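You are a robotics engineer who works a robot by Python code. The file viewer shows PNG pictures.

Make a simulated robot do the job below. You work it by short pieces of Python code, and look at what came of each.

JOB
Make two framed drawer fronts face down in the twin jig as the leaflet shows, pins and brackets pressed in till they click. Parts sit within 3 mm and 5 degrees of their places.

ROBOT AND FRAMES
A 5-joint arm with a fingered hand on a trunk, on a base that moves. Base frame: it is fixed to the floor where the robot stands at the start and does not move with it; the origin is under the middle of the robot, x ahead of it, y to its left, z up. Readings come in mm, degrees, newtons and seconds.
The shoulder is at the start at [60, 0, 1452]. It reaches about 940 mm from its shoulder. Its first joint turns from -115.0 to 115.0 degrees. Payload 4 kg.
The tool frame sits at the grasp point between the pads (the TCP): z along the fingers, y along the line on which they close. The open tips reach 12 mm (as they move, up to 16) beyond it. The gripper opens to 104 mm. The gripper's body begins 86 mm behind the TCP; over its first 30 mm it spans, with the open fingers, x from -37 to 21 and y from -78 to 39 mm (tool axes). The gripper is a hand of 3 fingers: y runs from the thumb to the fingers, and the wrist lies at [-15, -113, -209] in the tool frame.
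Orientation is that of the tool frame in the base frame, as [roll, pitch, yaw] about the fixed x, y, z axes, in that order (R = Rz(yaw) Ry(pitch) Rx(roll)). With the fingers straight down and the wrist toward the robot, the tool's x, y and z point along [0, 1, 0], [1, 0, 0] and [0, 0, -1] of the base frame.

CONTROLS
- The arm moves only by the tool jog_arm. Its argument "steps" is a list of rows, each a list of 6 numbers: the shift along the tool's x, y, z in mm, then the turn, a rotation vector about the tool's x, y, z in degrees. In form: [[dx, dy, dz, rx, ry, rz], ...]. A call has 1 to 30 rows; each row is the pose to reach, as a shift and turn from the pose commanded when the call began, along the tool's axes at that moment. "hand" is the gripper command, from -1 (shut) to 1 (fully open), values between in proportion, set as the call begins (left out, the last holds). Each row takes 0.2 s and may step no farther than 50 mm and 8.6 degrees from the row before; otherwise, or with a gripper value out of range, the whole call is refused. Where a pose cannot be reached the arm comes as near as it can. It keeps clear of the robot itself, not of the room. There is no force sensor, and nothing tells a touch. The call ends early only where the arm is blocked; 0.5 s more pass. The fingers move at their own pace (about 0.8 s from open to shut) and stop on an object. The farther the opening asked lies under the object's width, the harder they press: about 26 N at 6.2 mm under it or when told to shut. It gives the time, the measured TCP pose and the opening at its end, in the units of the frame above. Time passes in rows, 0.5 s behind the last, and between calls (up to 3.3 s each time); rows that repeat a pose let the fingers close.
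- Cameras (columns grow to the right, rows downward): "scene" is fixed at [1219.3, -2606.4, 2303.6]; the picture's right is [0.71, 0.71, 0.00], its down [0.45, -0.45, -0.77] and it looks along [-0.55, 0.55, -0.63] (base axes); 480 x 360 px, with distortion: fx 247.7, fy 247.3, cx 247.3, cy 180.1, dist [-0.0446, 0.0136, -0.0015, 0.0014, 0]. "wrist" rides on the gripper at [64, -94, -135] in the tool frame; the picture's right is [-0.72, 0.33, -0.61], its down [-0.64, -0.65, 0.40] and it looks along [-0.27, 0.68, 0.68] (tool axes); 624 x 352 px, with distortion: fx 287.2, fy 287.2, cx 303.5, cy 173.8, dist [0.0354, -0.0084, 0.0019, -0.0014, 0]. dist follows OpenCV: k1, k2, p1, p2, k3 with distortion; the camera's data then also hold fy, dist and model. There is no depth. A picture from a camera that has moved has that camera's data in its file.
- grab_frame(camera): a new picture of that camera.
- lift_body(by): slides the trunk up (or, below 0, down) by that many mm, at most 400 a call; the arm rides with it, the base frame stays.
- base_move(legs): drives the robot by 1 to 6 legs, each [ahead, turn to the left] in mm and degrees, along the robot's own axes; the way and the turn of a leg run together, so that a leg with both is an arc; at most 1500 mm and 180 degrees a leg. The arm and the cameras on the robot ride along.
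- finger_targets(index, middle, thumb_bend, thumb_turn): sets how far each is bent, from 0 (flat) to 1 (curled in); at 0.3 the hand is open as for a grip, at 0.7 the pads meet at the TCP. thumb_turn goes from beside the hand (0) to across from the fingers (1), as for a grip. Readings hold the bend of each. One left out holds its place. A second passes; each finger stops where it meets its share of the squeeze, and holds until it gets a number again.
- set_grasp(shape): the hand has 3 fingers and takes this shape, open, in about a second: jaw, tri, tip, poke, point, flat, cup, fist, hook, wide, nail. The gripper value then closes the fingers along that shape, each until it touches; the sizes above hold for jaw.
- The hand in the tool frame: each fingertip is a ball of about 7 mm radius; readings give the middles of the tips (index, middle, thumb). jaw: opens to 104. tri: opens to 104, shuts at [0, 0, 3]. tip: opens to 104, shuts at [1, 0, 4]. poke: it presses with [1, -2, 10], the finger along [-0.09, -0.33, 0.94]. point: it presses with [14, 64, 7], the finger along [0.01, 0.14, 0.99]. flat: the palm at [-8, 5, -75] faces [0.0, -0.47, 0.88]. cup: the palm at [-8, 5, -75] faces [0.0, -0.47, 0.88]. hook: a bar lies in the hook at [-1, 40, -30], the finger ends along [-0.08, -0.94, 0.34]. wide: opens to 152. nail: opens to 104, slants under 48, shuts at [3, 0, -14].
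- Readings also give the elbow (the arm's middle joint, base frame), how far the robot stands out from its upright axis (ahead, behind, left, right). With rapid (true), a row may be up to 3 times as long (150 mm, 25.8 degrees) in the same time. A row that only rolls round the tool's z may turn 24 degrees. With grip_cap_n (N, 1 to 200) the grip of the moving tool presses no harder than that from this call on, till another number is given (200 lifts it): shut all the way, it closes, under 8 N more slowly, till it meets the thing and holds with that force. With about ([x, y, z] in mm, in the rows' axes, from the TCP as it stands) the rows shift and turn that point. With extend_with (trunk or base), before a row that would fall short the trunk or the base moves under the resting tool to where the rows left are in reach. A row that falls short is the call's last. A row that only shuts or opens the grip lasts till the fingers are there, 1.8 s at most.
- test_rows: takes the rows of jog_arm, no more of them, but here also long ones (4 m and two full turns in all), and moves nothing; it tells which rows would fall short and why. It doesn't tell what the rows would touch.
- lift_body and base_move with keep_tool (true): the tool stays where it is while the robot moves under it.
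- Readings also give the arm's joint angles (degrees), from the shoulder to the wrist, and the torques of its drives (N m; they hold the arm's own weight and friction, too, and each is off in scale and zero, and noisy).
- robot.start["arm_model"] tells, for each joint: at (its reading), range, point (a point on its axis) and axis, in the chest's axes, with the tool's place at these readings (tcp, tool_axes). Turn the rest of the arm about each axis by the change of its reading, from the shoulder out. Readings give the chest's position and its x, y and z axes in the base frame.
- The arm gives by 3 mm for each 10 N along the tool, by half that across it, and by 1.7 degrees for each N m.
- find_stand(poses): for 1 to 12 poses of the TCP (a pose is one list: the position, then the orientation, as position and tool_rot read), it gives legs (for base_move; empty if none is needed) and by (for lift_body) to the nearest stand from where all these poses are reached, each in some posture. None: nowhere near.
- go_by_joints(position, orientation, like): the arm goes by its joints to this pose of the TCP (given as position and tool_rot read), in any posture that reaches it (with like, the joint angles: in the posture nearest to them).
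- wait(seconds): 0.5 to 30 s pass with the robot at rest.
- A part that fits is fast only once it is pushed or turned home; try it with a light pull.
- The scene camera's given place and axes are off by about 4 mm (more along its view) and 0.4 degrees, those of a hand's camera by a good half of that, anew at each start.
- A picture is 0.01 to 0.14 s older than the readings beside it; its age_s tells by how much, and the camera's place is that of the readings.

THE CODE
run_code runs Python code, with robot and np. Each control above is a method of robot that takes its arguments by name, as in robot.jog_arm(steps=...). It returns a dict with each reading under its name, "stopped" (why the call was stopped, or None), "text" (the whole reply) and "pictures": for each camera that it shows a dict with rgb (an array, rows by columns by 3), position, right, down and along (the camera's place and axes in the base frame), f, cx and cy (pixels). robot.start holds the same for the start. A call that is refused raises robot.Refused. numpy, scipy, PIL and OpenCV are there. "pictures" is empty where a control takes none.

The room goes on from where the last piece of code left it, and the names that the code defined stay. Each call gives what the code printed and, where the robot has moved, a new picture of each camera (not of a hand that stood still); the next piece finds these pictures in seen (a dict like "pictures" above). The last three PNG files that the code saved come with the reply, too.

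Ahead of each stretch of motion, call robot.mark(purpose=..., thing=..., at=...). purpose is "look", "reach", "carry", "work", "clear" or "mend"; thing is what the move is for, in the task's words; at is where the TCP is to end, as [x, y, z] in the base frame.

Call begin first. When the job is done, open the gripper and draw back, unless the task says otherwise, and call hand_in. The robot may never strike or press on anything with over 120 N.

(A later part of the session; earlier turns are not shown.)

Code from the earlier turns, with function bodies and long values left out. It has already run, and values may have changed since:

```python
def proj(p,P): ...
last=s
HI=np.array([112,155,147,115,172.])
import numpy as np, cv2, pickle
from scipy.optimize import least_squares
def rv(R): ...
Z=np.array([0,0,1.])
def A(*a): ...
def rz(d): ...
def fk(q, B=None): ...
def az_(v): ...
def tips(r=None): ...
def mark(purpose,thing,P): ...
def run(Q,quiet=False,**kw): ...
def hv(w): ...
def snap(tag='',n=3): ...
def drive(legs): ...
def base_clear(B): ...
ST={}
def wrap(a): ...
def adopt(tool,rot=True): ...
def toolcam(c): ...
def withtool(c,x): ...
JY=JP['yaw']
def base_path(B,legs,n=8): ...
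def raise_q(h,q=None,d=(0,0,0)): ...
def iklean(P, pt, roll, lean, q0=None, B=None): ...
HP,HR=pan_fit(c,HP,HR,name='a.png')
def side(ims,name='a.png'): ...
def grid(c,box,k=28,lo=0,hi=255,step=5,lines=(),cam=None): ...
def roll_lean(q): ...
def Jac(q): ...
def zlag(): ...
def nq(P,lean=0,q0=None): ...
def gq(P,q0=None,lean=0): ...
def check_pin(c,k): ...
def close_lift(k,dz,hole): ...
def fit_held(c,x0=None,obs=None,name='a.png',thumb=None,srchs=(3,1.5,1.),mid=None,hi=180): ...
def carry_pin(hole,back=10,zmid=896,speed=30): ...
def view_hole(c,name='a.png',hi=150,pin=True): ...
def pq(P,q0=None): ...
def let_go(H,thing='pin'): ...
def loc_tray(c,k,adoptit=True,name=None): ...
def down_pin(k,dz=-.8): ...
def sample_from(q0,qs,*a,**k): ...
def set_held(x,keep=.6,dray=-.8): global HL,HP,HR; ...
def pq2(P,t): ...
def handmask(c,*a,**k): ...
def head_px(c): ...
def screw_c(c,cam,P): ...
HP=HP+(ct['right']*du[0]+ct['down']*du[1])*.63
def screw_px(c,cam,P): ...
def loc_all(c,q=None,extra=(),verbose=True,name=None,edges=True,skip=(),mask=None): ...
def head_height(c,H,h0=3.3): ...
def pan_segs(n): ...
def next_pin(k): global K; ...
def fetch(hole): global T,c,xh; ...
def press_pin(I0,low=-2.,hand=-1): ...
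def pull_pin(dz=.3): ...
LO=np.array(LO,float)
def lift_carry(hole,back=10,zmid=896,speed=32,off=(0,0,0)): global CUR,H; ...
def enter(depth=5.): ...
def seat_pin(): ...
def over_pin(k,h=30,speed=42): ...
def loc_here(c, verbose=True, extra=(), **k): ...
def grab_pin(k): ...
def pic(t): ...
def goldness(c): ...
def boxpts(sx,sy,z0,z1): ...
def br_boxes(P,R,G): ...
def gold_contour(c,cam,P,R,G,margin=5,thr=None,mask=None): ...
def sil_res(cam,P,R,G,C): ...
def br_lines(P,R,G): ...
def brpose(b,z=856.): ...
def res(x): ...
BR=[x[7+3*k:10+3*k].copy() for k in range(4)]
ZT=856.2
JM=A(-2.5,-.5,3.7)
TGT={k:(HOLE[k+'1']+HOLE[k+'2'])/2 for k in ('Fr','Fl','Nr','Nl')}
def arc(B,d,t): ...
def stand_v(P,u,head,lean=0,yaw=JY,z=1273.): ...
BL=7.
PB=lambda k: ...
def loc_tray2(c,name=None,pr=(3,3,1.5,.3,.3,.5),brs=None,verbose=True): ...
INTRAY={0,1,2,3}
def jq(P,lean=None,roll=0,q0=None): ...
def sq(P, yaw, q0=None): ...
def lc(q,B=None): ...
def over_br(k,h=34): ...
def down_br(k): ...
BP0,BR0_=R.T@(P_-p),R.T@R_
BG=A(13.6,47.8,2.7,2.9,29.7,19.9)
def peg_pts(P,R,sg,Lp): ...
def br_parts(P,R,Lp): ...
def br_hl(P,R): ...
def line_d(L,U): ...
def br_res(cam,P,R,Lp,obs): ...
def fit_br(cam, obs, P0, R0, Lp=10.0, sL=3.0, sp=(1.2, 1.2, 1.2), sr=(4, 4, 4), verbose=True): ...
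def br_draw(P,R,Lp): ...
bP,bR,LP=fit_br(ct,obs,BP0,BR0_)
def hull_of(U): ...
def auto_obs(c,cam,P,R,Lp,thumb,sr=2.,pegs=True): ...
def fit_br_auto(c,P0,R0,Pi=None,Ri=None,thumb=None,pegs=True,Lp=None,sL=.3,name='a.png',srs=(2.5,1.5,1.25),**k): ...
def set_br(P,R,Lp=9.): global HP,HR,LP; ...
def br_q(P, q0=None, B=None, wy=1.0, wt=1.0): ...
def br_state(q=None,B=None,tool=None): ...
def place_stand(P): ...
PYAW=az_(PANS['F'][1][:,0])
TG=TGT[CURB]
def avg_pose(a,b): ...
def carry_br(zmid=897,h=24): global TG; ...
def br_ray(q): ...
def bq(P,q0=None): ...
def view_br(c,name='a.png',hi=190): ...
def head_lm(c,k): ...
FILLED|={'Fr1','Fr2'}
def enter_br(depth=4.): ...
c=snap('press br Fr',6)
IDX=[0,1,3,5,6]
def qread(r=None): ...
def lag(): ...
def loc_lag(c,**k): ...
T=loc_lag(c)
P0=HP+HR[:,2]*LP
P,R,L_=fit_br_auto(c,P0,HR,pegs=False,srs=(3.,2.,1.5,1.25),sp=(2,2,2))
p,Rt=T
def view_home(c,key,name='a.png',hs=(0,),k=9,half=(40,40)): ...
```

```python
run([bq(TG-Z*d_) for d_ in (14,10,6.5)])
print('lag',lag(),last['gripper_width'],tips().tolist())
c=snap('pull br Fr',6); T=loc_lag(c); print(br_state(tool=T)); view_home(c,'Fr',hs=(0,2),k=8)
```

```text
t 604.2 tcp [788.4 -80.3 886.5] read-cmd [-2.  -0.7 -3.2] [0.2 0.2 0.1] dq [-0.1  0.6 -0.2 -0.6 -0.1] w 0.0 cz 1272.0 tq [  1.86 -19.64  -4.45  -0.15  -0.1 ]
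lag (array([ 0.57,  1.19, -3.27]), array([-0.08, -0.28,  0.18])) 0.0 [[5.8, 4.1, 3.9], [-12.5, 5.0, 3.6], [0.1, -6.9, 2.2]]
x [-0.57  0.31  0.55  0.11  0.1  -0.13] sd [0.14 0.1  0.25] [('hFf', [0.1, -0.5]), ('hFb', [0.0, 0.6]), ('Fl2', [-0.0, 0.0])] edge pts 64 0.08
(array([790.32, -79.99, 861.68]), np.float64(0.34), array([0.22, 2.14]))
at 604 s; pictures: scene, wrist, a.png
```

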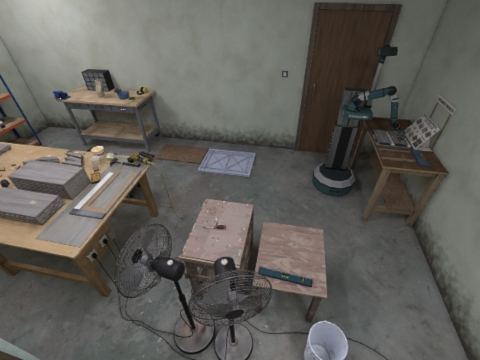

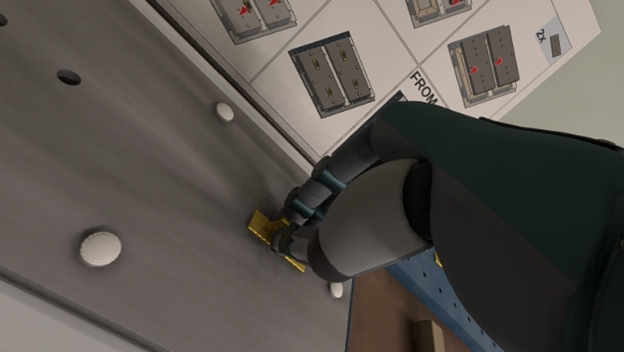

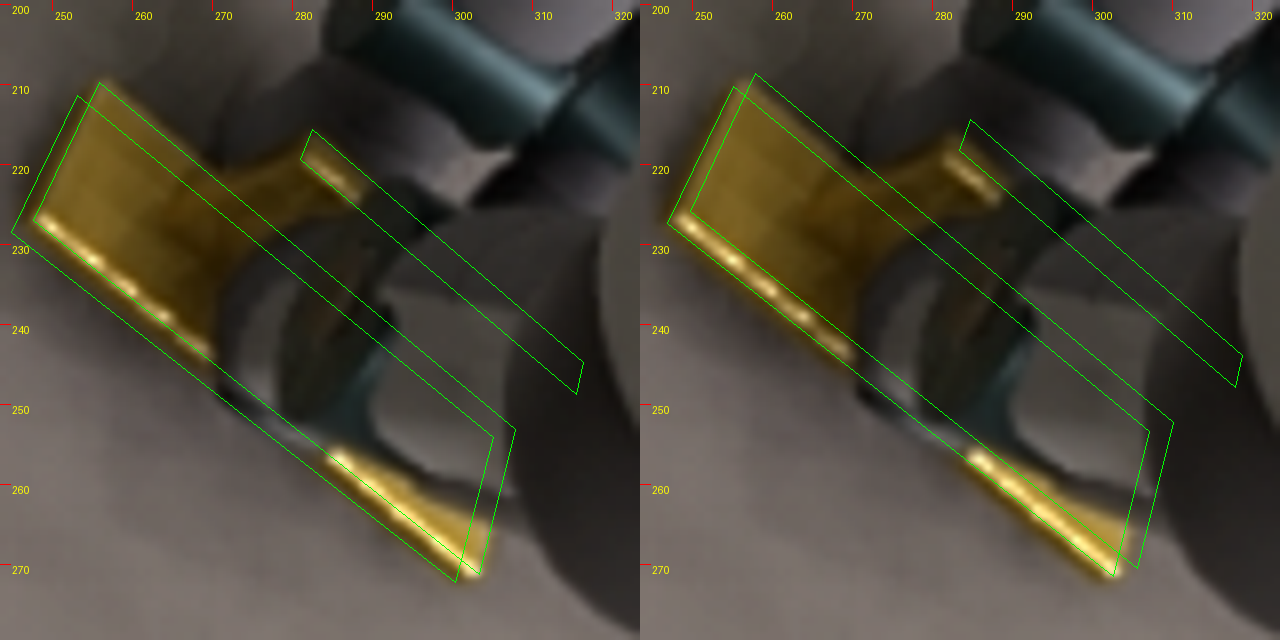

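```python
INTRAY.discard(3)
print([PB(k).round(1) for k in range(3)], BL, BP0, BR0_)
Q=[raise_q(1),raise_q(14),raise_q(38)]
Bs,qs=stand_v(PB(2),210,-89,BL); print(Bs,qs.round(0))
def drive_to_pick(k):
    from scipy.optimize import brentq
    def f(d_):
        B=arc(ST['B'],d_,0); q=iklean(PB(k),JM,0,BL,A(-85,65,85,-8,-BL*1.6),B); return wrap(az_(fk(q,B)[1][:,1])-JY-BR[k][2]),q,B
    d0=ST['B'][1]-stand_v(PB(k),210,-89,BL)[0][1]
    dd=brentq(lambda d_:f(d_)[0],d0-50,d0+50); return dd,f(dd)[2],f(dd)[1]
dd,Bp,qp=drive_to_pick(2); print(dd,Bp,qp.round(0))
path=base_path(ST['B'],[(dd,0)]); print('leaflet',min(lc(Q[-1],b) for b in path),'base',min(base_clear(b) for b in path),'tcp',fk(Q[-1])[0],fk(Q[-1],Bp)[0])
```

```text
[array([ 949. , -279.2,  869.7]), array([ 950.5, -349.5,  869.7]), array([ 952. , -419.3,  869.7])] 7.0 [-1.38 -1.05 16.65] [[-0.    0.99 -0.11]
 [ 1.    0.    0.  ]
 [ 0.   -0.11 -0.99]]
[ 210.   -259.11  -89.   1273.  ] [-81.  82.  49.  12. -12.]
288.7752032631837 [ 214.52 -254.81  -89.35 1273.5 ] [-81.  81.  51.  11. -12.]
leaflet 123 base 95.5284277726261 tcp [790.43 -79.61 927.75] [ 793.18 -368.54  930.29]
at 604 s; pictures: none, as the robot has not moved
```

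```python
mark('clear','bracket',fk(Q[-1])[0]); run(Q,hand=hv(26))
cclr=snap('clear br Fr',6)
mark('reach','bracket',fk(qp,Bp)[0])
dp=ST['dp'].copy(); drive([(dd,0)]); ST['dp']=dp; ST['dR']=np.eye(3)
c=over_br(2); T=loc_tray2(c,'b.png')
```

```text
t 605.3 tcp [787.7 -79.8 926.8] read-cmd [-2.7 -0.2 -0.9] [ 0.2  0.1 -0. ] dq [-0.   0.4 -0.1 -0.5 -0.1] w 26.9 cz 1271.5 tq [ -0.07 -19.5   -6.3   -0.47   0.08]
base [ 212.7 -255.4  -89.6 1272.6] off [-1.8 -0.6 -0.3 -0.9]
t 607.5 tcp [ 790.  -371.6  927. ] read-cmd [-1.4  0.   0.2] [0.2 0.2 0.1] dq [ 0.1  0.3 -0.  -0.5 -0.1] w 24.9 cz 1272.6 tq [ -0.24 -18.74  -6.39  -0.51   0.11]
lean (np.float64(-1.0495185829476804e-14), np.float64(6.965695990312193))
7 rows, leaflet 137
t 609.3 tcp [ 952.2 -415.7  907.2] read-cmd [-0.3  0.6  0.1] [ 0.2 -0.2 -0.2] dq [ 0.   0.3 -0.2 -0.3  0.3] w 24.9 cz 1272.6 tq [ -0.07 -24.5   -9.57  -0.47   0.07]
24.9 [[5.9, 19.9, 4.4], [-10.4, 20.2, 3.7], [-0.4, -20.5, 3.2]]
x [ 1.69 -0.83 -0.28  0.25 -0.06 -0.28] sd [0.23 0.19 0.35 0.18 0.23 0.08] [('T2', [-0.0, 1.0]), ('T3', [-0.4, 0.5]), ('T4', [-0.5, 0.1]), ('T5', [-0.6, -0.2])] [(0, 145, np.float64(0.26)), (1, 121, np.float64(0.37))]
at 609 s; pictures: scene, wrist, b.png
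```

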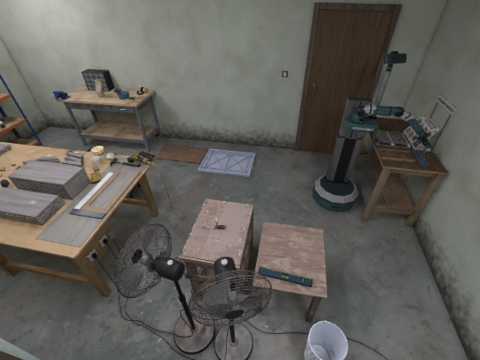

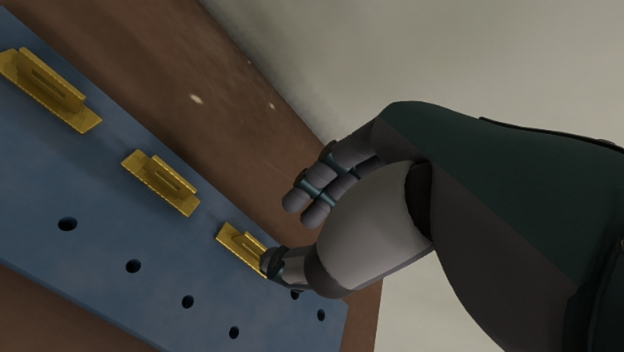

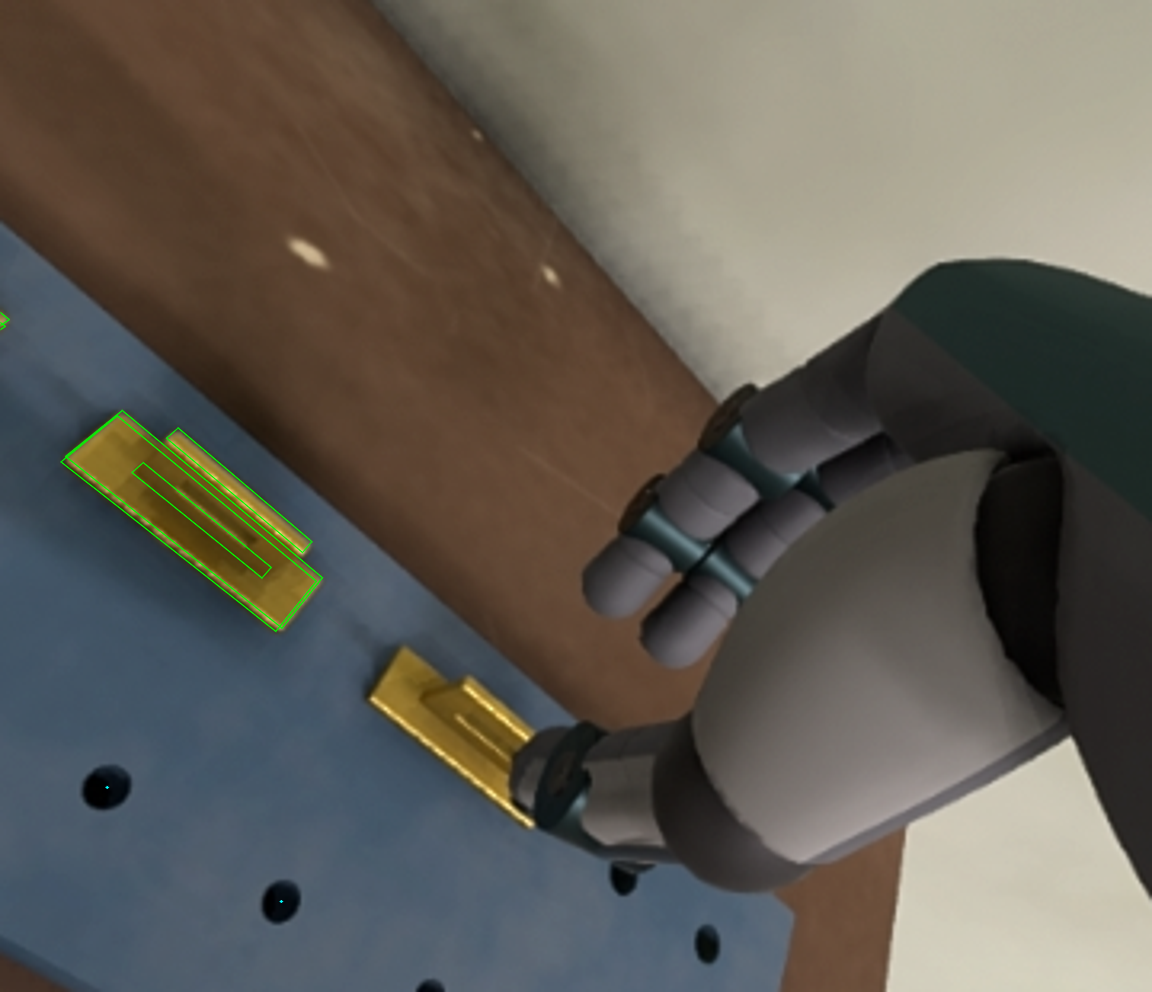

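```python
adopt(T)
def sqr(P,yaw,roll=-5,q0=None):
    P=np.array(P,float)
    def res(q):
        p,R=fk(q); return np.r_[(p+R@JM-P)*5,wrap(az_(R[:,1])-yaw),np.degrees(np.arcsin(-R[2,1]))-roll]
    o=least_squares(res,np.clip(ST['q'] if q0 is None else q0,LO+.01,HI-.01),bounds=(LO,HI)); assert np.abs(o.fun).max()<.3; return o.x
def down_br(k):
    yw=JY+BR[k][2]; Q=[sqr(PB(k)+Z*h,yw,r_) for h,r_ in ((20,-2),(7,-4),(0,-5))]; print([q.round(1) for q in Q],roll_lean(Q[-1]),'leaflet',min(lc(q) for q in Q)); run(Q); return snap('at br%d'%k,6)
c=down_br(2); T=loc_tray2(c,'b.png'); print('tips mid vs target',(T[0]+T[1]@JM-PB(2)).round(2))
```

```text
dp [ 2.2 -0.7 -2.8] dR [ 0.25 -0.06 -0.28]
[array([-81.3,  76.3,  56.8,   7.3, -11.8]), array([-81.3,  77.5,  57.8,   3.2, -11.7]), array([-81.3,  78.3,  58. ,   1.1, -11.7])] (np.float64(-5.000000000000018), np.float64(7.661670891716235)) leaflet 139
t 610.4 tcp [ 950.1 -415.9  873. ] read-cmd [-2.   0.4 -0.1] [-0.4  0.1  0.3] dq [-0.   0.2 -0.2 -0.1 -0.2] w 24.9 cz 1272.6 tq [  0.17 -23.13  -9.61  -0.44   0.07]
x [-0.64 -0.27  0.19 -0.2  -0.53  0.53] sd [0.11 0.07 0.23 0.15 0.29 0.1 ] [('T2', [-0.1, 0.4]), ('T3', [-0.3, 0.2]), ('T4', [-0.3, -0.0]), ('T5', [-0.3, 0.0])] [(0, 148, np.float64(0.31)), (1, 137, np.float64(0.39))]
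tips mid vs target [-0.58 -0.28  0.2 ]
at 610 s; pictures: scene, wrist, b.png
```

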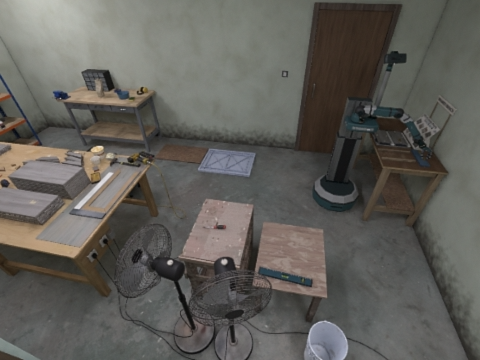

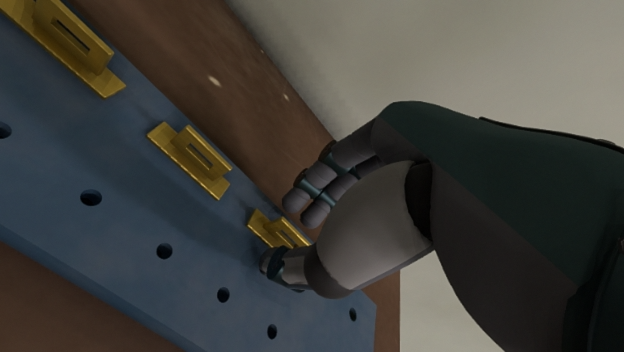

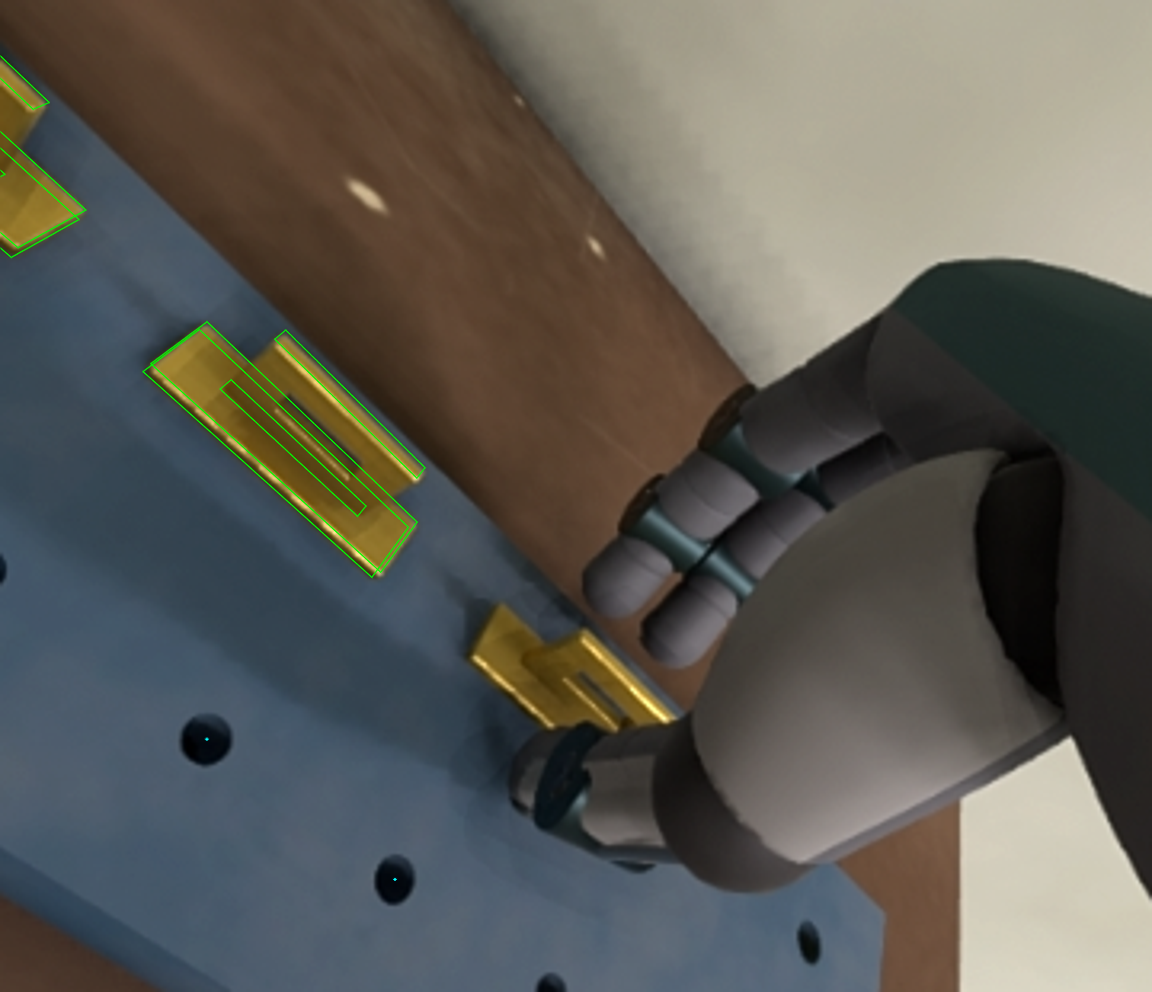

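```python
def grab_br(k,h=36):
    global BP0,BR0_,cclosed
    yw=JY+BR[k][2]
    run([ST['q']],hand=-1,grip_cap_n=15); print(last['gripper_width'],tips().tolist())
    cclosed=snap('closed br%d'%k,6); INTRAY.discard(k); p,R=loc_tray2(cclosed); P,Rb=brpose(BR[k],ZT); BP0,BR0_=R.T@(P-p),R.T@Rb; print(BP0.round(2),BR0_.round(3))
    return cclosed
c=grab_br(2)
side([grid(c,(238,200,318,280),8,0,190,step=10,lines=br_draw(BP0,BR0_,8.9),cam=toolcam(c)),grid(c,(238,200,318,280),8,0,190,step=10)],'a.png')
```

```text
t 611.9 tcp [ 949.  -415.4  871.9] read-cmd [-3.1  0.9 -1.2] [-0.4  0.1  0.3] dq [ 0.1  0.4 -0.3 -0.  -0.2] w 0.0 cz 1272.6 tq [ -0.15 -24.53  -9.94  -0.65   0.12]
0.0 [[6.3, 6.1, 4.1], [-11.6, 7.1, 2.6], [0.2, -7.0, 3.5]]
x [-0.78 -0.37 -0.32 -0.25 -0.58  0.51] sd [0.11 0.07 0.22 0.15 0.29 0.1 ] [('T2', [-0.1, 0.4]), ('T3', [-0.2, 0.2]), ('T4', [-0.3, 0.1]), ('T5', [-0.3, -0.0])] [(0, 152, np.float64(0.29)), (1, 143, np.float64(0.41))]
[-0.31 -1.06 16.73] [[ 0.    0.99 -0.14]
 [ 0.99  0.01  0.1 ]
 [ 0.1  -0.14 -0.99]]
at 612 s; pictures: scene, wrist, a.png
```

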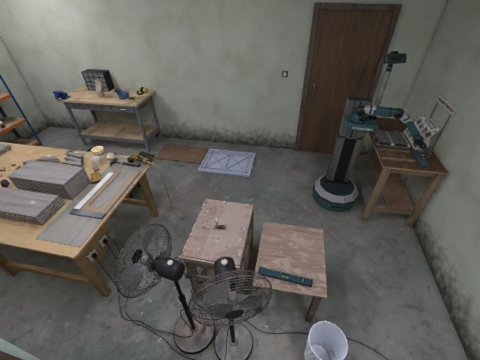

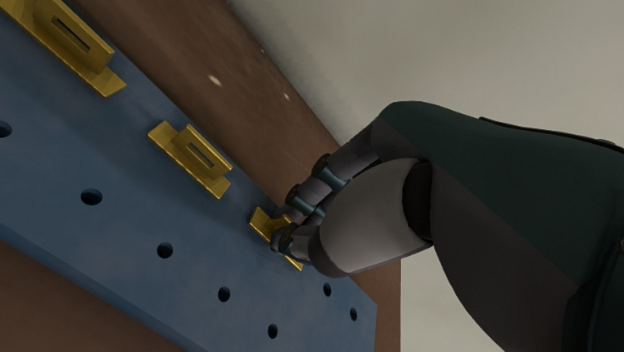

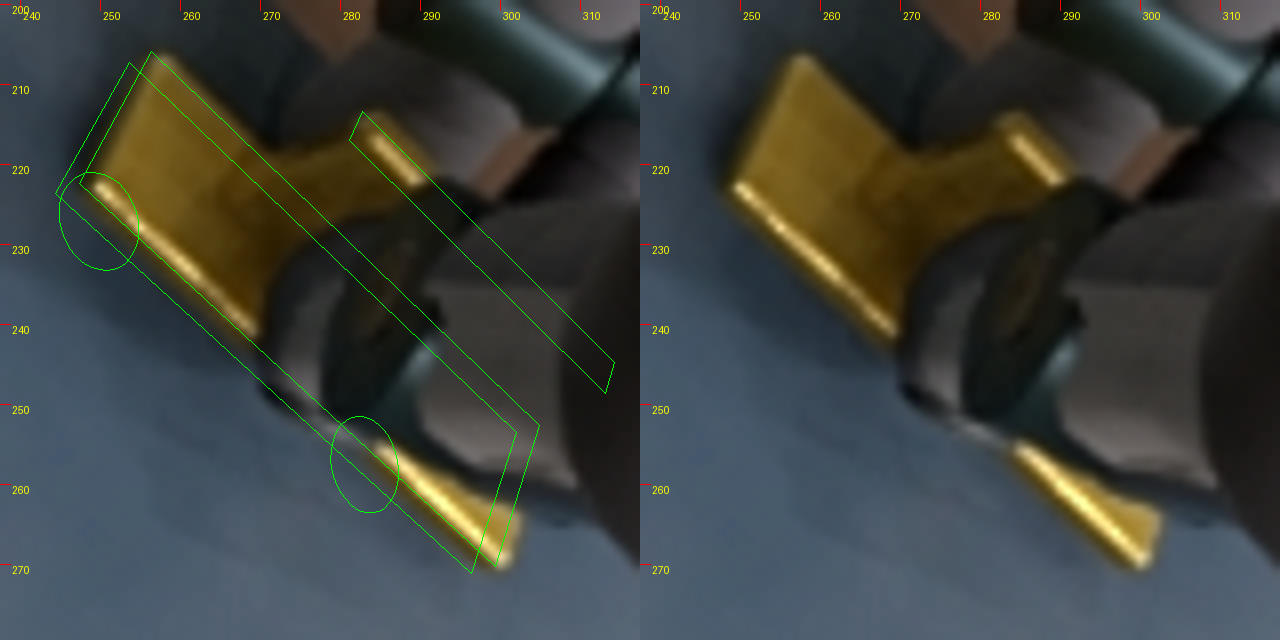

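```python
CURB='Nr'; TG=TGT[CURB]
mark('carry','bracket',TG+Z*16)
def lift_br(k):
    yw=JY+BR[k][2]; run([sqr(PB(k)+Z*h,yw,-5) for h in (5,13,24,36)]); print(last['gripper_width'],tips().tolist()); return snap('lifted br%d'%k,8)
c=lift_br(2)
P,R,L_=fit_br_auto(c,BP0,BR0_,Lp=8.9,name='a.png'); print(P,R)
grid(c,(238,200,318,280),11,0,190,step=10).save('b.png')
```

```text
t 613.1 tcp [ 950.4 -415.9  908.6] read-cmd [-1.7  0.4 -0.5] [-0.3  0.   0.3] dq [-0.   0.2  0.1 -0.2 -0.2] w 0.0 cz 1272.6 tq [  0.01 -23.43 -10.09  -0.48   0.09]
0.0 [[6.1, 4.6, 4.2], [-11.9, 5.1, 2.7], [0.2, -7.0, 3.5]]
shift [ 0.51 -1.56  0.49] turn [1.1 1.7 1.4] Lp 8.9 sd [0.48 0.32 0.57 0.47 0.5  0.42 0.16] rms 0.99
[-1.67 -0.92 16.43] [[ 0.03  0.99 -0.16]
 [ 0.99 -0.01  0.13]
 [ 0.12 -0.16 -0.98]]
at 613 s; pictures: scene, wrist, a.png, b.png
```

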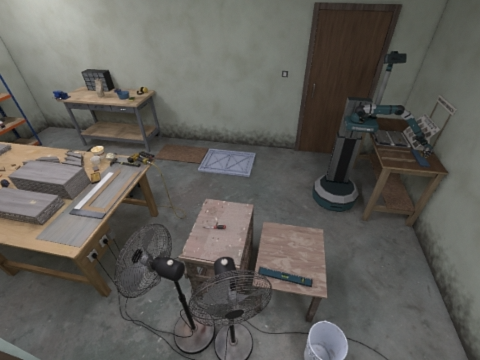

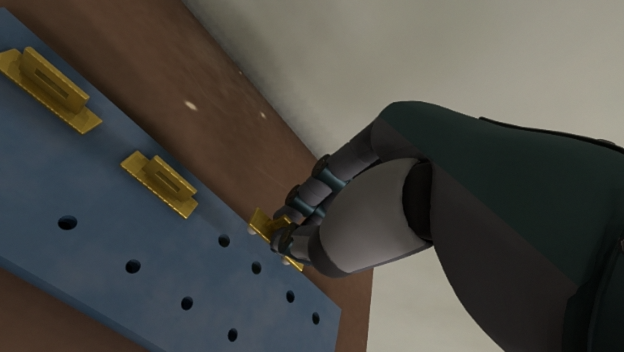

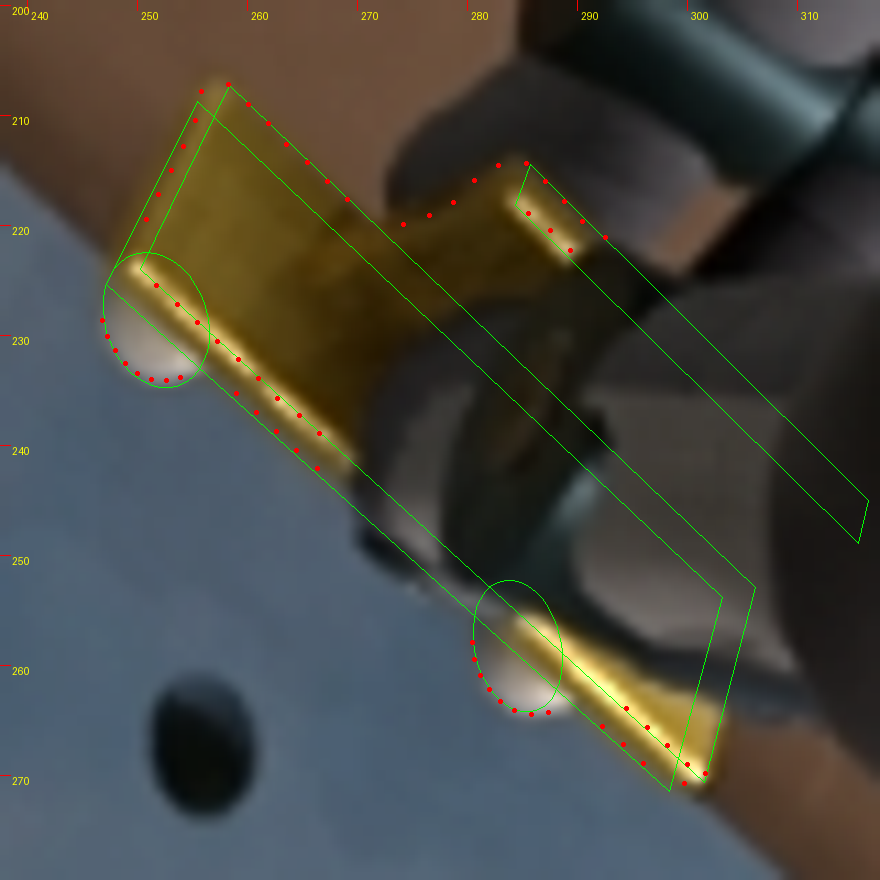

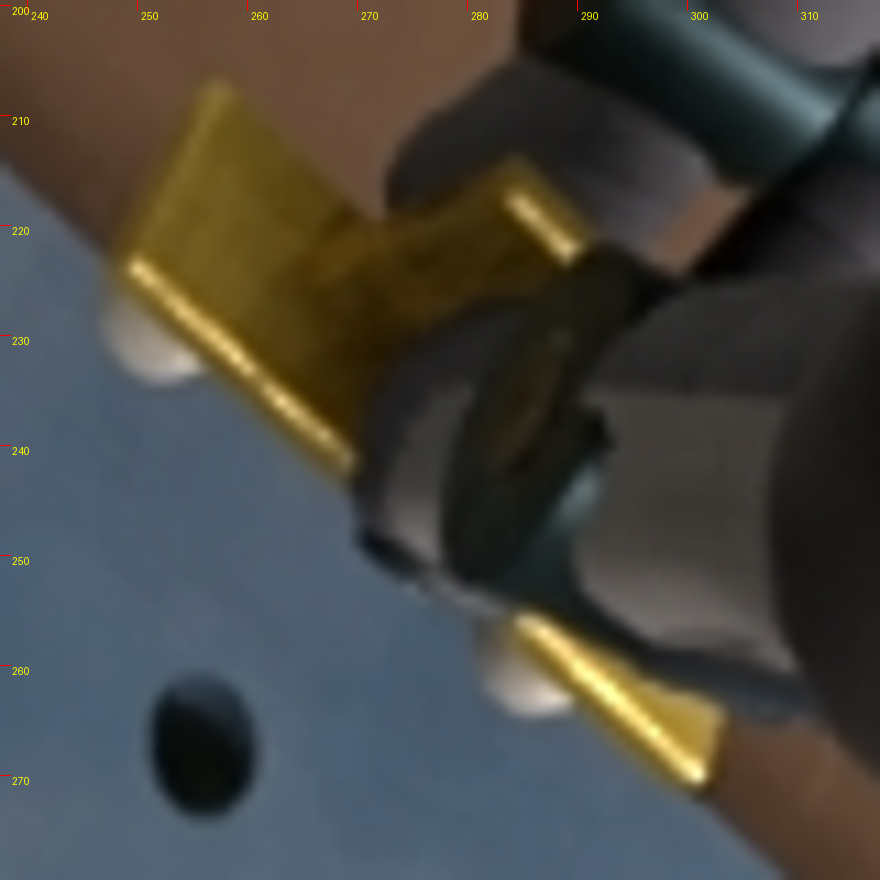

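```python
set_br(P,R,8.9); Pl,Rl=P.copy(),R.copy(); print(TGT)
c=carry_br(897,24)
T=loc_here(c,name='b.png')
P,R,L_=fit_br_auto(c,Pl,Rl,Lp=8.9,name='a.png'); print(P,R)
```

```text
{'Fr': array([790.23, -81.49, 870.9 ]), 'Fl': array([787.27,  68.66, 870.9 ]), 'Nr': array([613.71, -84.92, 870.9 ]), 'Nl': array([610.67,  65.23, 870.9 ])}
drive -297 [ 211.   42.  -90. 1273.] [-80.  54. 137. -56. -13.]
every row is in reach
fingertips at the last pose, as now bent (base frame): [[715.0, 37.0, 912.0], [725.0, 23.0, 916.0], [708.0, 26.0, 912.0]]
t 615.9 tcp [ 608.9 -372.6  916.3] read-cmd [-2.2  1.4 -0.6] [-0.3 -0.   0.4] dq [-0.   0.6 -0.2 -0.5 -0.1] w 0.0 cz 1272.6 tq [  0.17 -13.74  -2.11  -0.52   0.06]
base [ 210.3   46.2  -89.6 1271.8] off [-0.4  4.7  0.  -0.8]
t 617.8 tcp [607.1 -72.8 916.3] read-cmd [-1.6 -0.5  0.2] [-0.5  0.1  0.4] dq [ 0.1  0.5 -0.3 -0.3 -0.2] w 0.0 cz 1271.8 tq [  0.65 -14.25  -1.97  -0.58   0.04]
0.0 [[6.1, 4.6, 4.2], [-11.9, 5.1, 2.7], [0.2, -7.0, 3.5]]
x [-0.63 -1.78  1.02 -0.15 -0.26  0.33] sd [0.1  0.14 0.19] [('hNb', [-0.1, 0.3]), ('hFf', [-0.6, -0.6]), ('hFb', [-0.0, 0.3]), ('Fl2', [-0.1, 0.0]), ('Nl1', [0.0, -0.0]), ('Nl2', [0.0, 0.0]), ('Nr2', [-0.0, 0.0])] edge pts 121 0.08
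shift [-0.11  0.53  0.07] turn [ 0.1 -0.4  0.3] Lp 8.7 sd [0.45 0.3  0.5  0.54 0.44 0.5  0.18] rms 1.04
[-1.14 -0.94 16.27] [[ 0.04  0.99 -0.16]
 [ 0.99 -0.02  0.12]
 [ 0.12 -0.16 -0.98]]
at 618 s; pictures: scene, wrist, b.png, a.png
```

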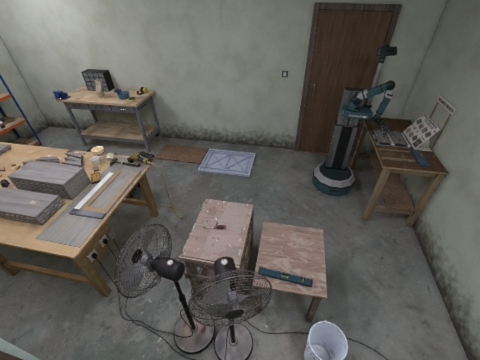

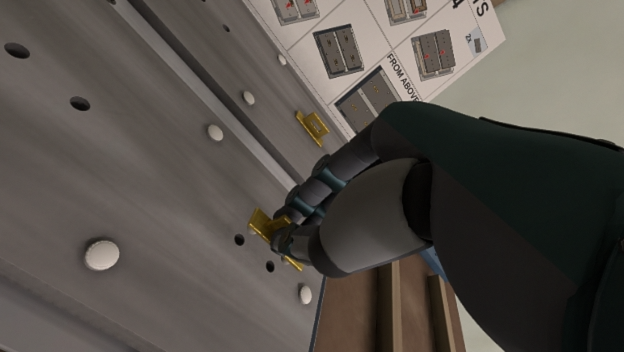

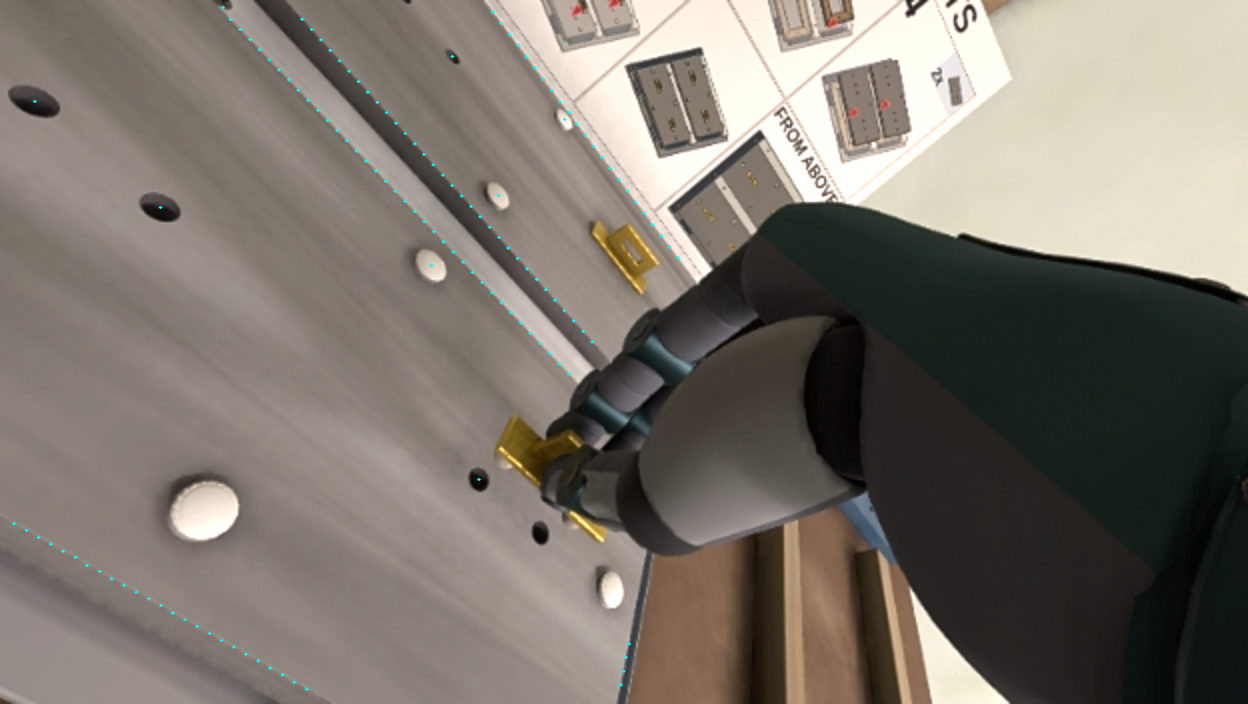

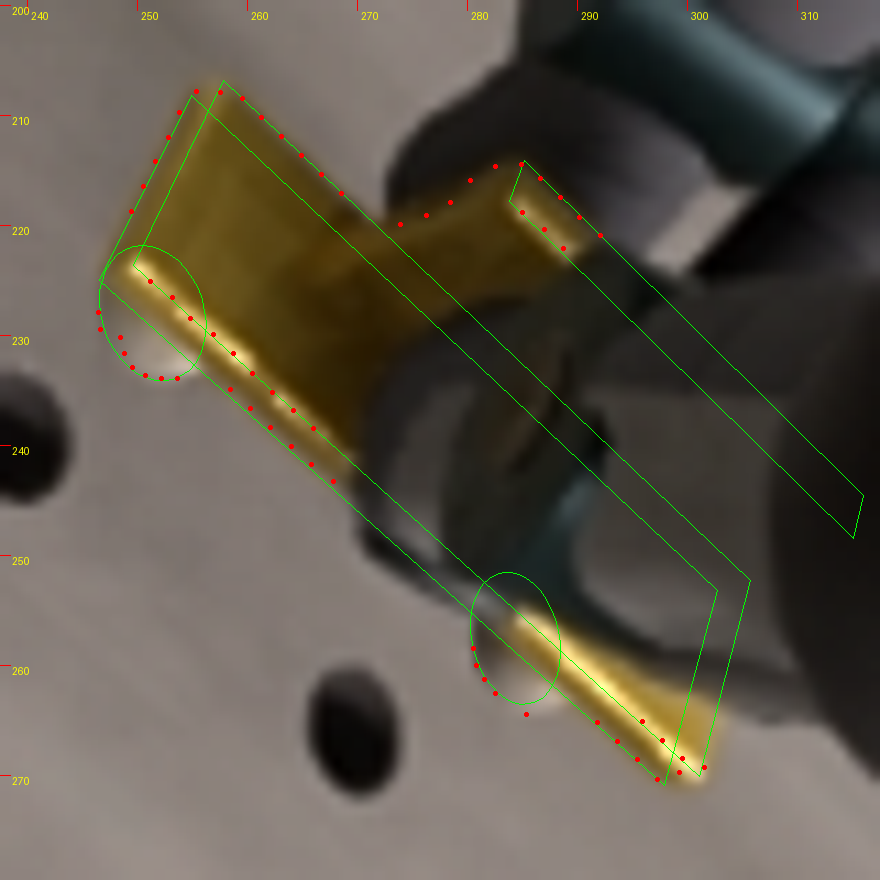

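```python
set_br(0.7*Pl+0.3*P,Rl,8.9); adopt(T)
d=br_ray(ST['q']); q1=bq(TG-d*7); print(br_state(q1),roll_lean(q1),q1.round(1))
run([bq((br_state()[0]+TG-d*7)/2),q1]); c=snap('near br Nr',8); T=loc_here(c); view_br(c)
```

```text
dp [ 1.6 -2.5 -1.8] dR [-0.15 -0.26  0.33]
(array([609.72, -81.84, 875.76]), np.float64(0.02), array([0.  , 0.14])) (np.float64(-7.308281754873636), np.float64(8.829634024576901)) [-79.7  52.  138.6 -55.4 -12.4]
t 618.6 tcp [606.9 -77.6 900.4] read-cmd [-1.7  0.3 -0.2] [-0.2 -0.  -0.3] dq [-0.1  0.6 -0.2 -0.7 -0. ] w 0.0 cz 1272.2 tq [  0.35 -14.67  -1.3   -0.62   0.02]
x [-0.09 -0.81  0.69  0.06 -0.15 -0.04] sd [0.13 0.15 0.32] [('hNf', [-1.2, 0.4]), ('hNb', [-0.3, 0.2]), ('hFf', [-0.7, -0.5]), ('hFb', [0.0, 0.1]), ('Nl2', [-0.0, -0.0]), ('Nr2', [3.1, 1.4])] edge pts 115 0.1
pegs [-4.02  2.3   5.54] yaw -0.02 tilt [0.16 0.2 ]
holes px [[249.6, 228.9], [281.5, 257.3]] pegs px [[250.5, 228.9], [283.4, 258.4]]
at 619 s; pictures: scene, wrist, a.png
```

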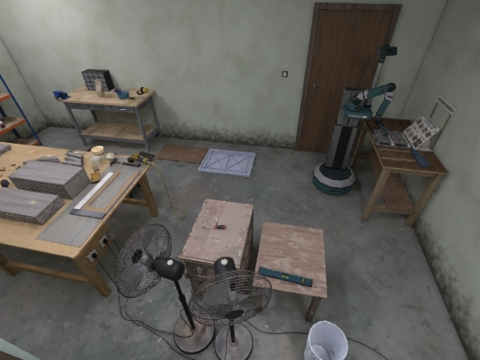

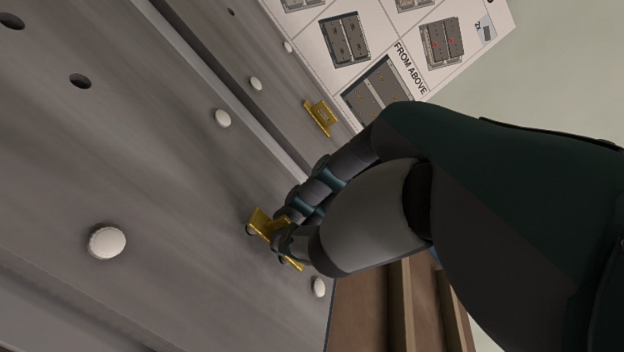

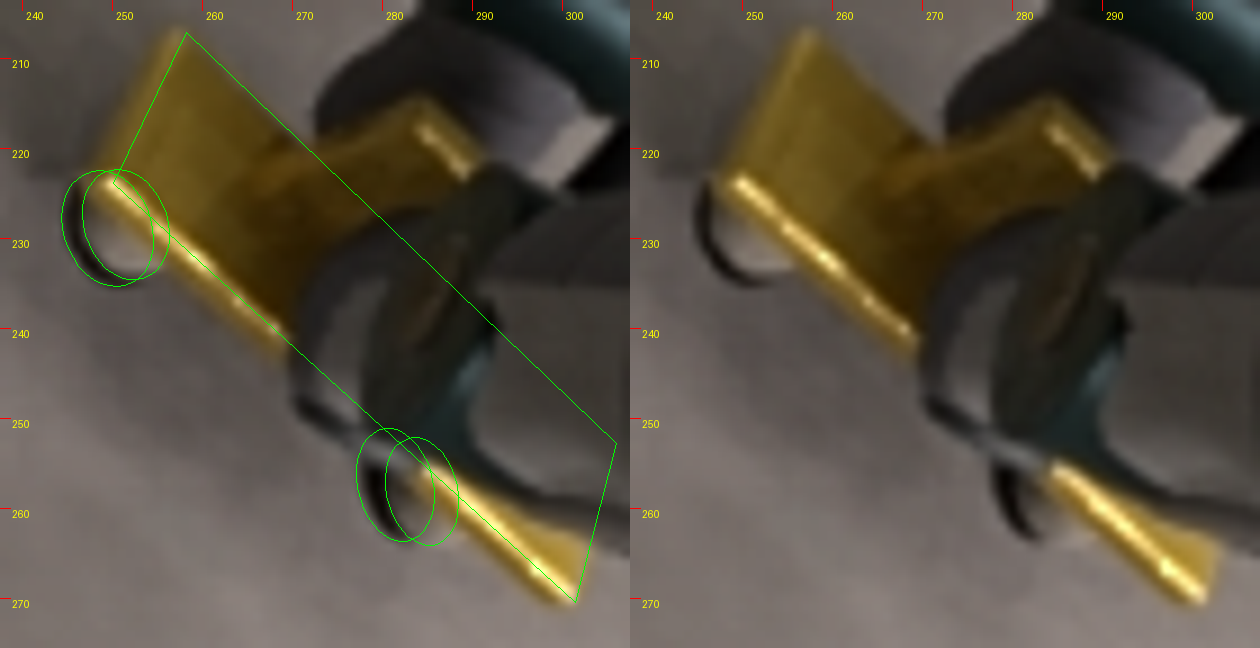

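```python
FILLED.update(['Nr1','Nr2']) if isinstance(FILLED,set) else FILLED.extend(['Nr1','Nr2'])
T=loc_here(c); print(br_state(tool=T)); adopt(T)
c=enter_br(); print('lag',lag()); T=loc_here(c); view_br(c)
```

```text
x [-0.01 -0.67  0.25  0.1  -0.26 -0.09] sd [0.13 0.15 0.28] [('hNf', [-0.6, 0.8]), ('hNb', [-0.1, 0.2]), ('hFf', [-0.7, -0.5]), ('hFb', [-0.1, 0.2]), ('Nl2', [0.1, -0.0])] edge pts 116 0.07
(array([609.82, -82.48, 876.  ]), np.float64(-0.07), array([0.27, 0.23]))
dp [ 1.6 -3.1 -1.6] dR [-0.06 -0.52  0.24]
t 619.7 tcp [612.  -81.  891.1] read-cmd [-0.6 -0.1 -0.6] [-0.   0.5 -0.2] dq [ 0.2  0.4 -0.3 -0.2 -0.1] w 0.0 cz 1272.2 tq [ -0.04 -14.09  -1.17  -0.42   0.07]
0.0 [[8.3, 5.5, 4.0], [-11.9, 5.1, 2.7], [0.2, -7.0, 3.5]]
lag (array([ 0.09, -1.15, -2.16]), array([-0.04, -0.02, -0.12]))
x [ 0.05 -1.11 -0.13  0.07  0.21 -0.15] sd [0.13 0.12 0.26] [('hNf', [-0.5, 0.8]), ('hNb', [-0.0, 0.3]), ('hFf', [-0.7, -0.5]), ('hFb', [-0.1, 0.3]), ('Nl2', [0.1, -0.0])] edge pts 112 0.06
pegs [-0.05 -1.08 -4.14] yaw -0.15 tilt [-0.21  0.09]
holes px [[253.7, 225.9], [286.9, 255.9]] pegs px [[250.5, 228.9], [283.4, 258.4]]
at 620 s; pictures: scene, wrist, a.png
```

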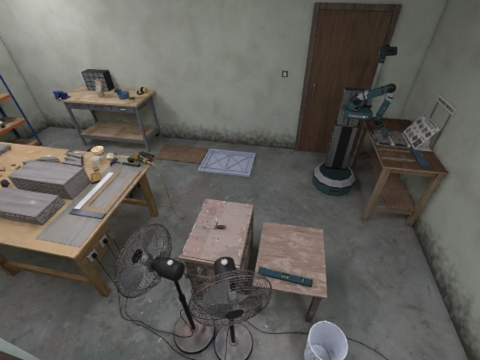

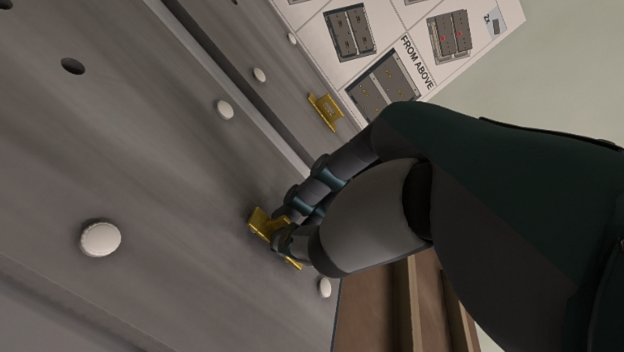

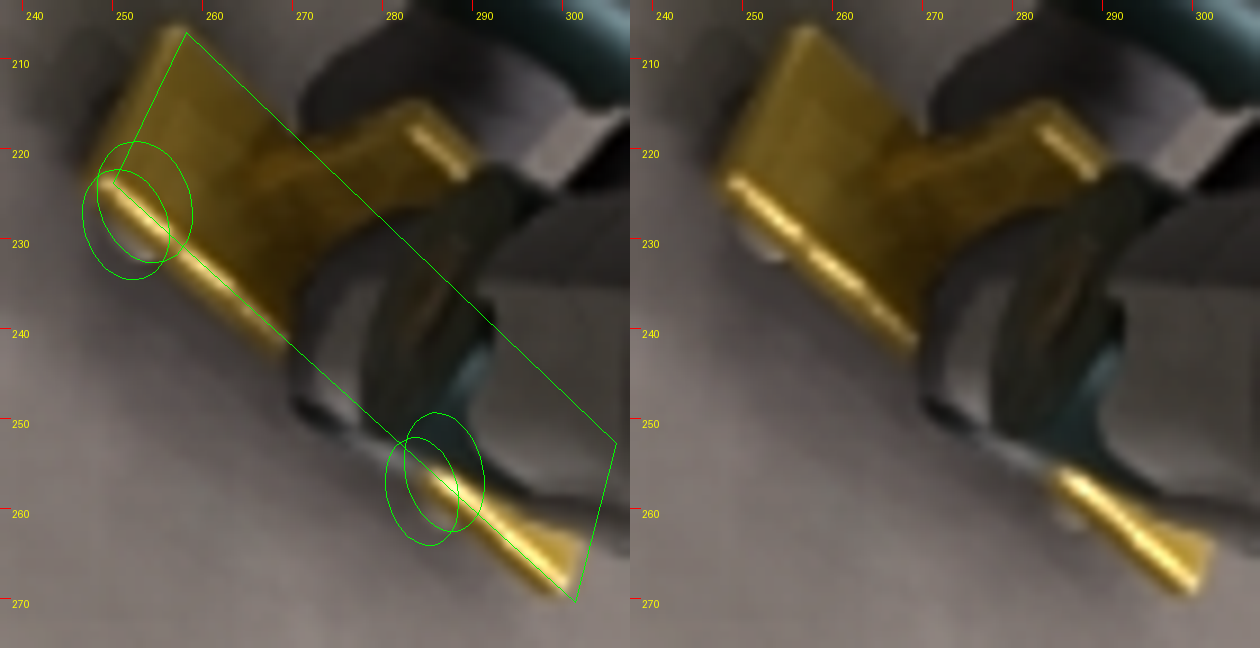

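```python
def press_br(dmax=19.5,off=(0,0,0)):
    off=A(*off); mark('work','bracket',fk(bq(TG-Z*8.9))[0])
    run([bq(TG+off-Z*d_) for d_ in (4.5,7,10,13,16,dmax)],hand=-1,grip_cap_n=200); print(tips().tolist())
    c=snap('press br '+CURB,6); T=loc_lag(c); print(br_state(tool=T)); view_home(c,CURB,hs=(0,2),k=8); return c,T
c,T=press_br()
```

```text
t 621.3 tcp [611.3 -79.6 883.5] read-cmd [-1.2  1.3  7.3] [-0.1  0.1 -0.3] dq [ 0.1 -0.8  0.3  0.1 -0.1] w 0.0 cz 1271.6 tq [ 0.9  -5.6   0.48  2.55 -0.13]
[[5.0, 5.5, 4.4], [-11.5, 6.1, 2.9], [0.0, -5.2, 1.7]]
x [-1.27  0.22  3.38  0.07  0.02 -0.08] sd [0.13 0.1  0.24] [('hNf', [-0.4, 1.0]), ('hNb', [-0.1, 0.3]), ('hFf', [-0.8, -0.5]), ('hFb', [-0.2, 0.4]), ('Nl2', [0.1, -0.1])] edge pts 112 0.04
(array([614.22, -85.43, 859.37]), np.float64(-0.09), array([ 0.29, -0.02]))
at 621 s; pictures: scene, wrist, a.png
```

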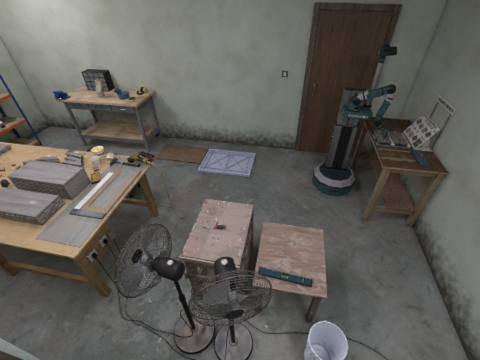

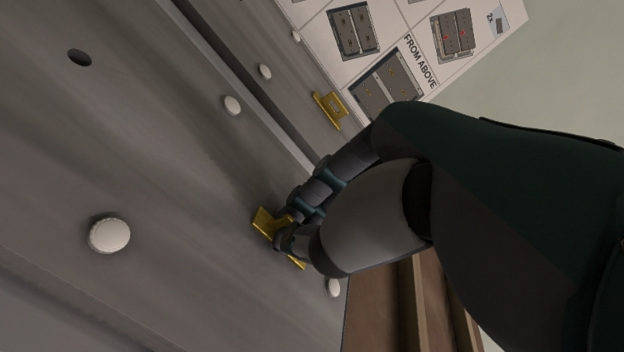

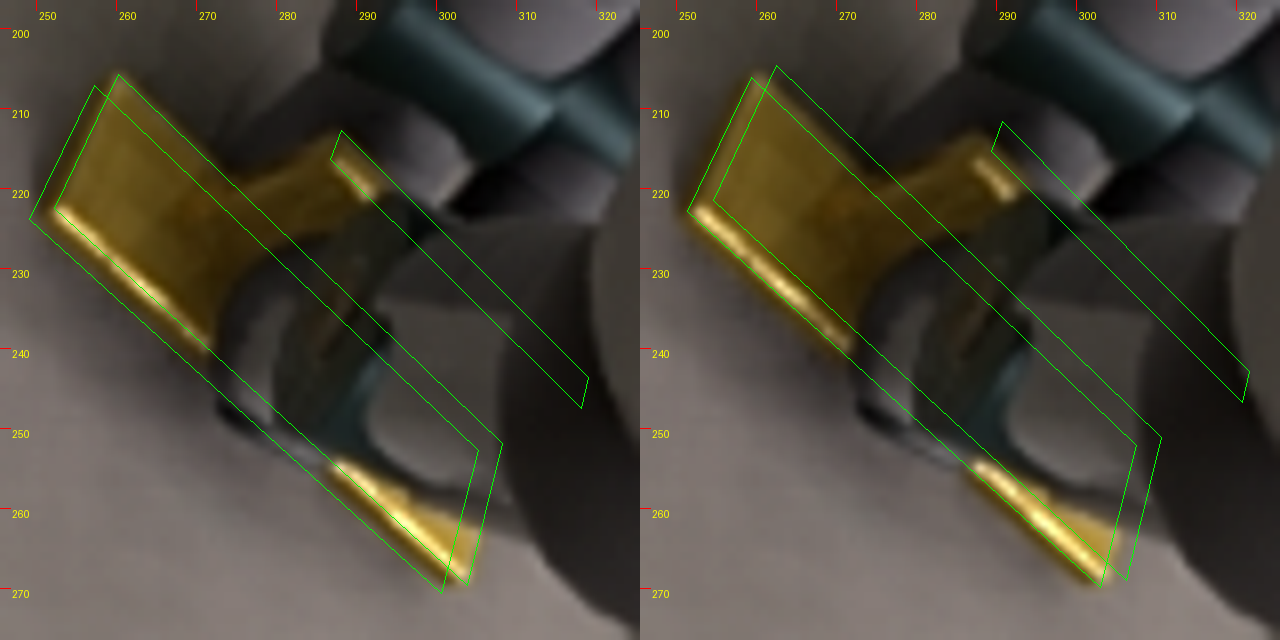

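```python
def pull_br(T,up=4.2):
    d0=TG[2]-br_state(tool=T)[0][2]; run([bq(TG-Z*d_) for d_ in (d0+3.5,d0-.5,d0-up)]); print(tips().tolist())
    c=snap('pull br '+CURB,6); T=loc_lag(c); print(br_state(tool=T)); view_home(c,CURB,hs=(0,2),k=8); return c,T
c,T=pull_br(T)
```

```text
t 622.3 tcp [612.  -80.3 885.4] read-cmd [-0.5  0.6 -3. ] [-0.1  0.7 -0.1] dq [ 0.1  0.8 -0.5 -0.3 -0.2] w 0.0 cz 1271.4 tq [  0.53 -16.76  -0.24  -0.75   0.02]
[[5.0, 5.5, 4.4], [-11.0, 6.8, 4.0], [0.0, -5.2, 1.7]]
x [-0.41 -0.11  1.52  0.06  0.28 -0.05] sd [0.13 0.11 0.24] [('hNf', [-0.4, 0.9]), ('hNb', [-0.1, 0.4]), ('hFf', [-0.7, -0.6]), ('hFb', [-0.2, 0.3]), ('Nl2', [0.1, -0.1])] edge pts 112 0.05
(array([613.77, -85.64, 861.26]), np.float64(0.01), array([-0.27, -0.03]))
at 622 s; pictures: scene, wrist, a.png
```

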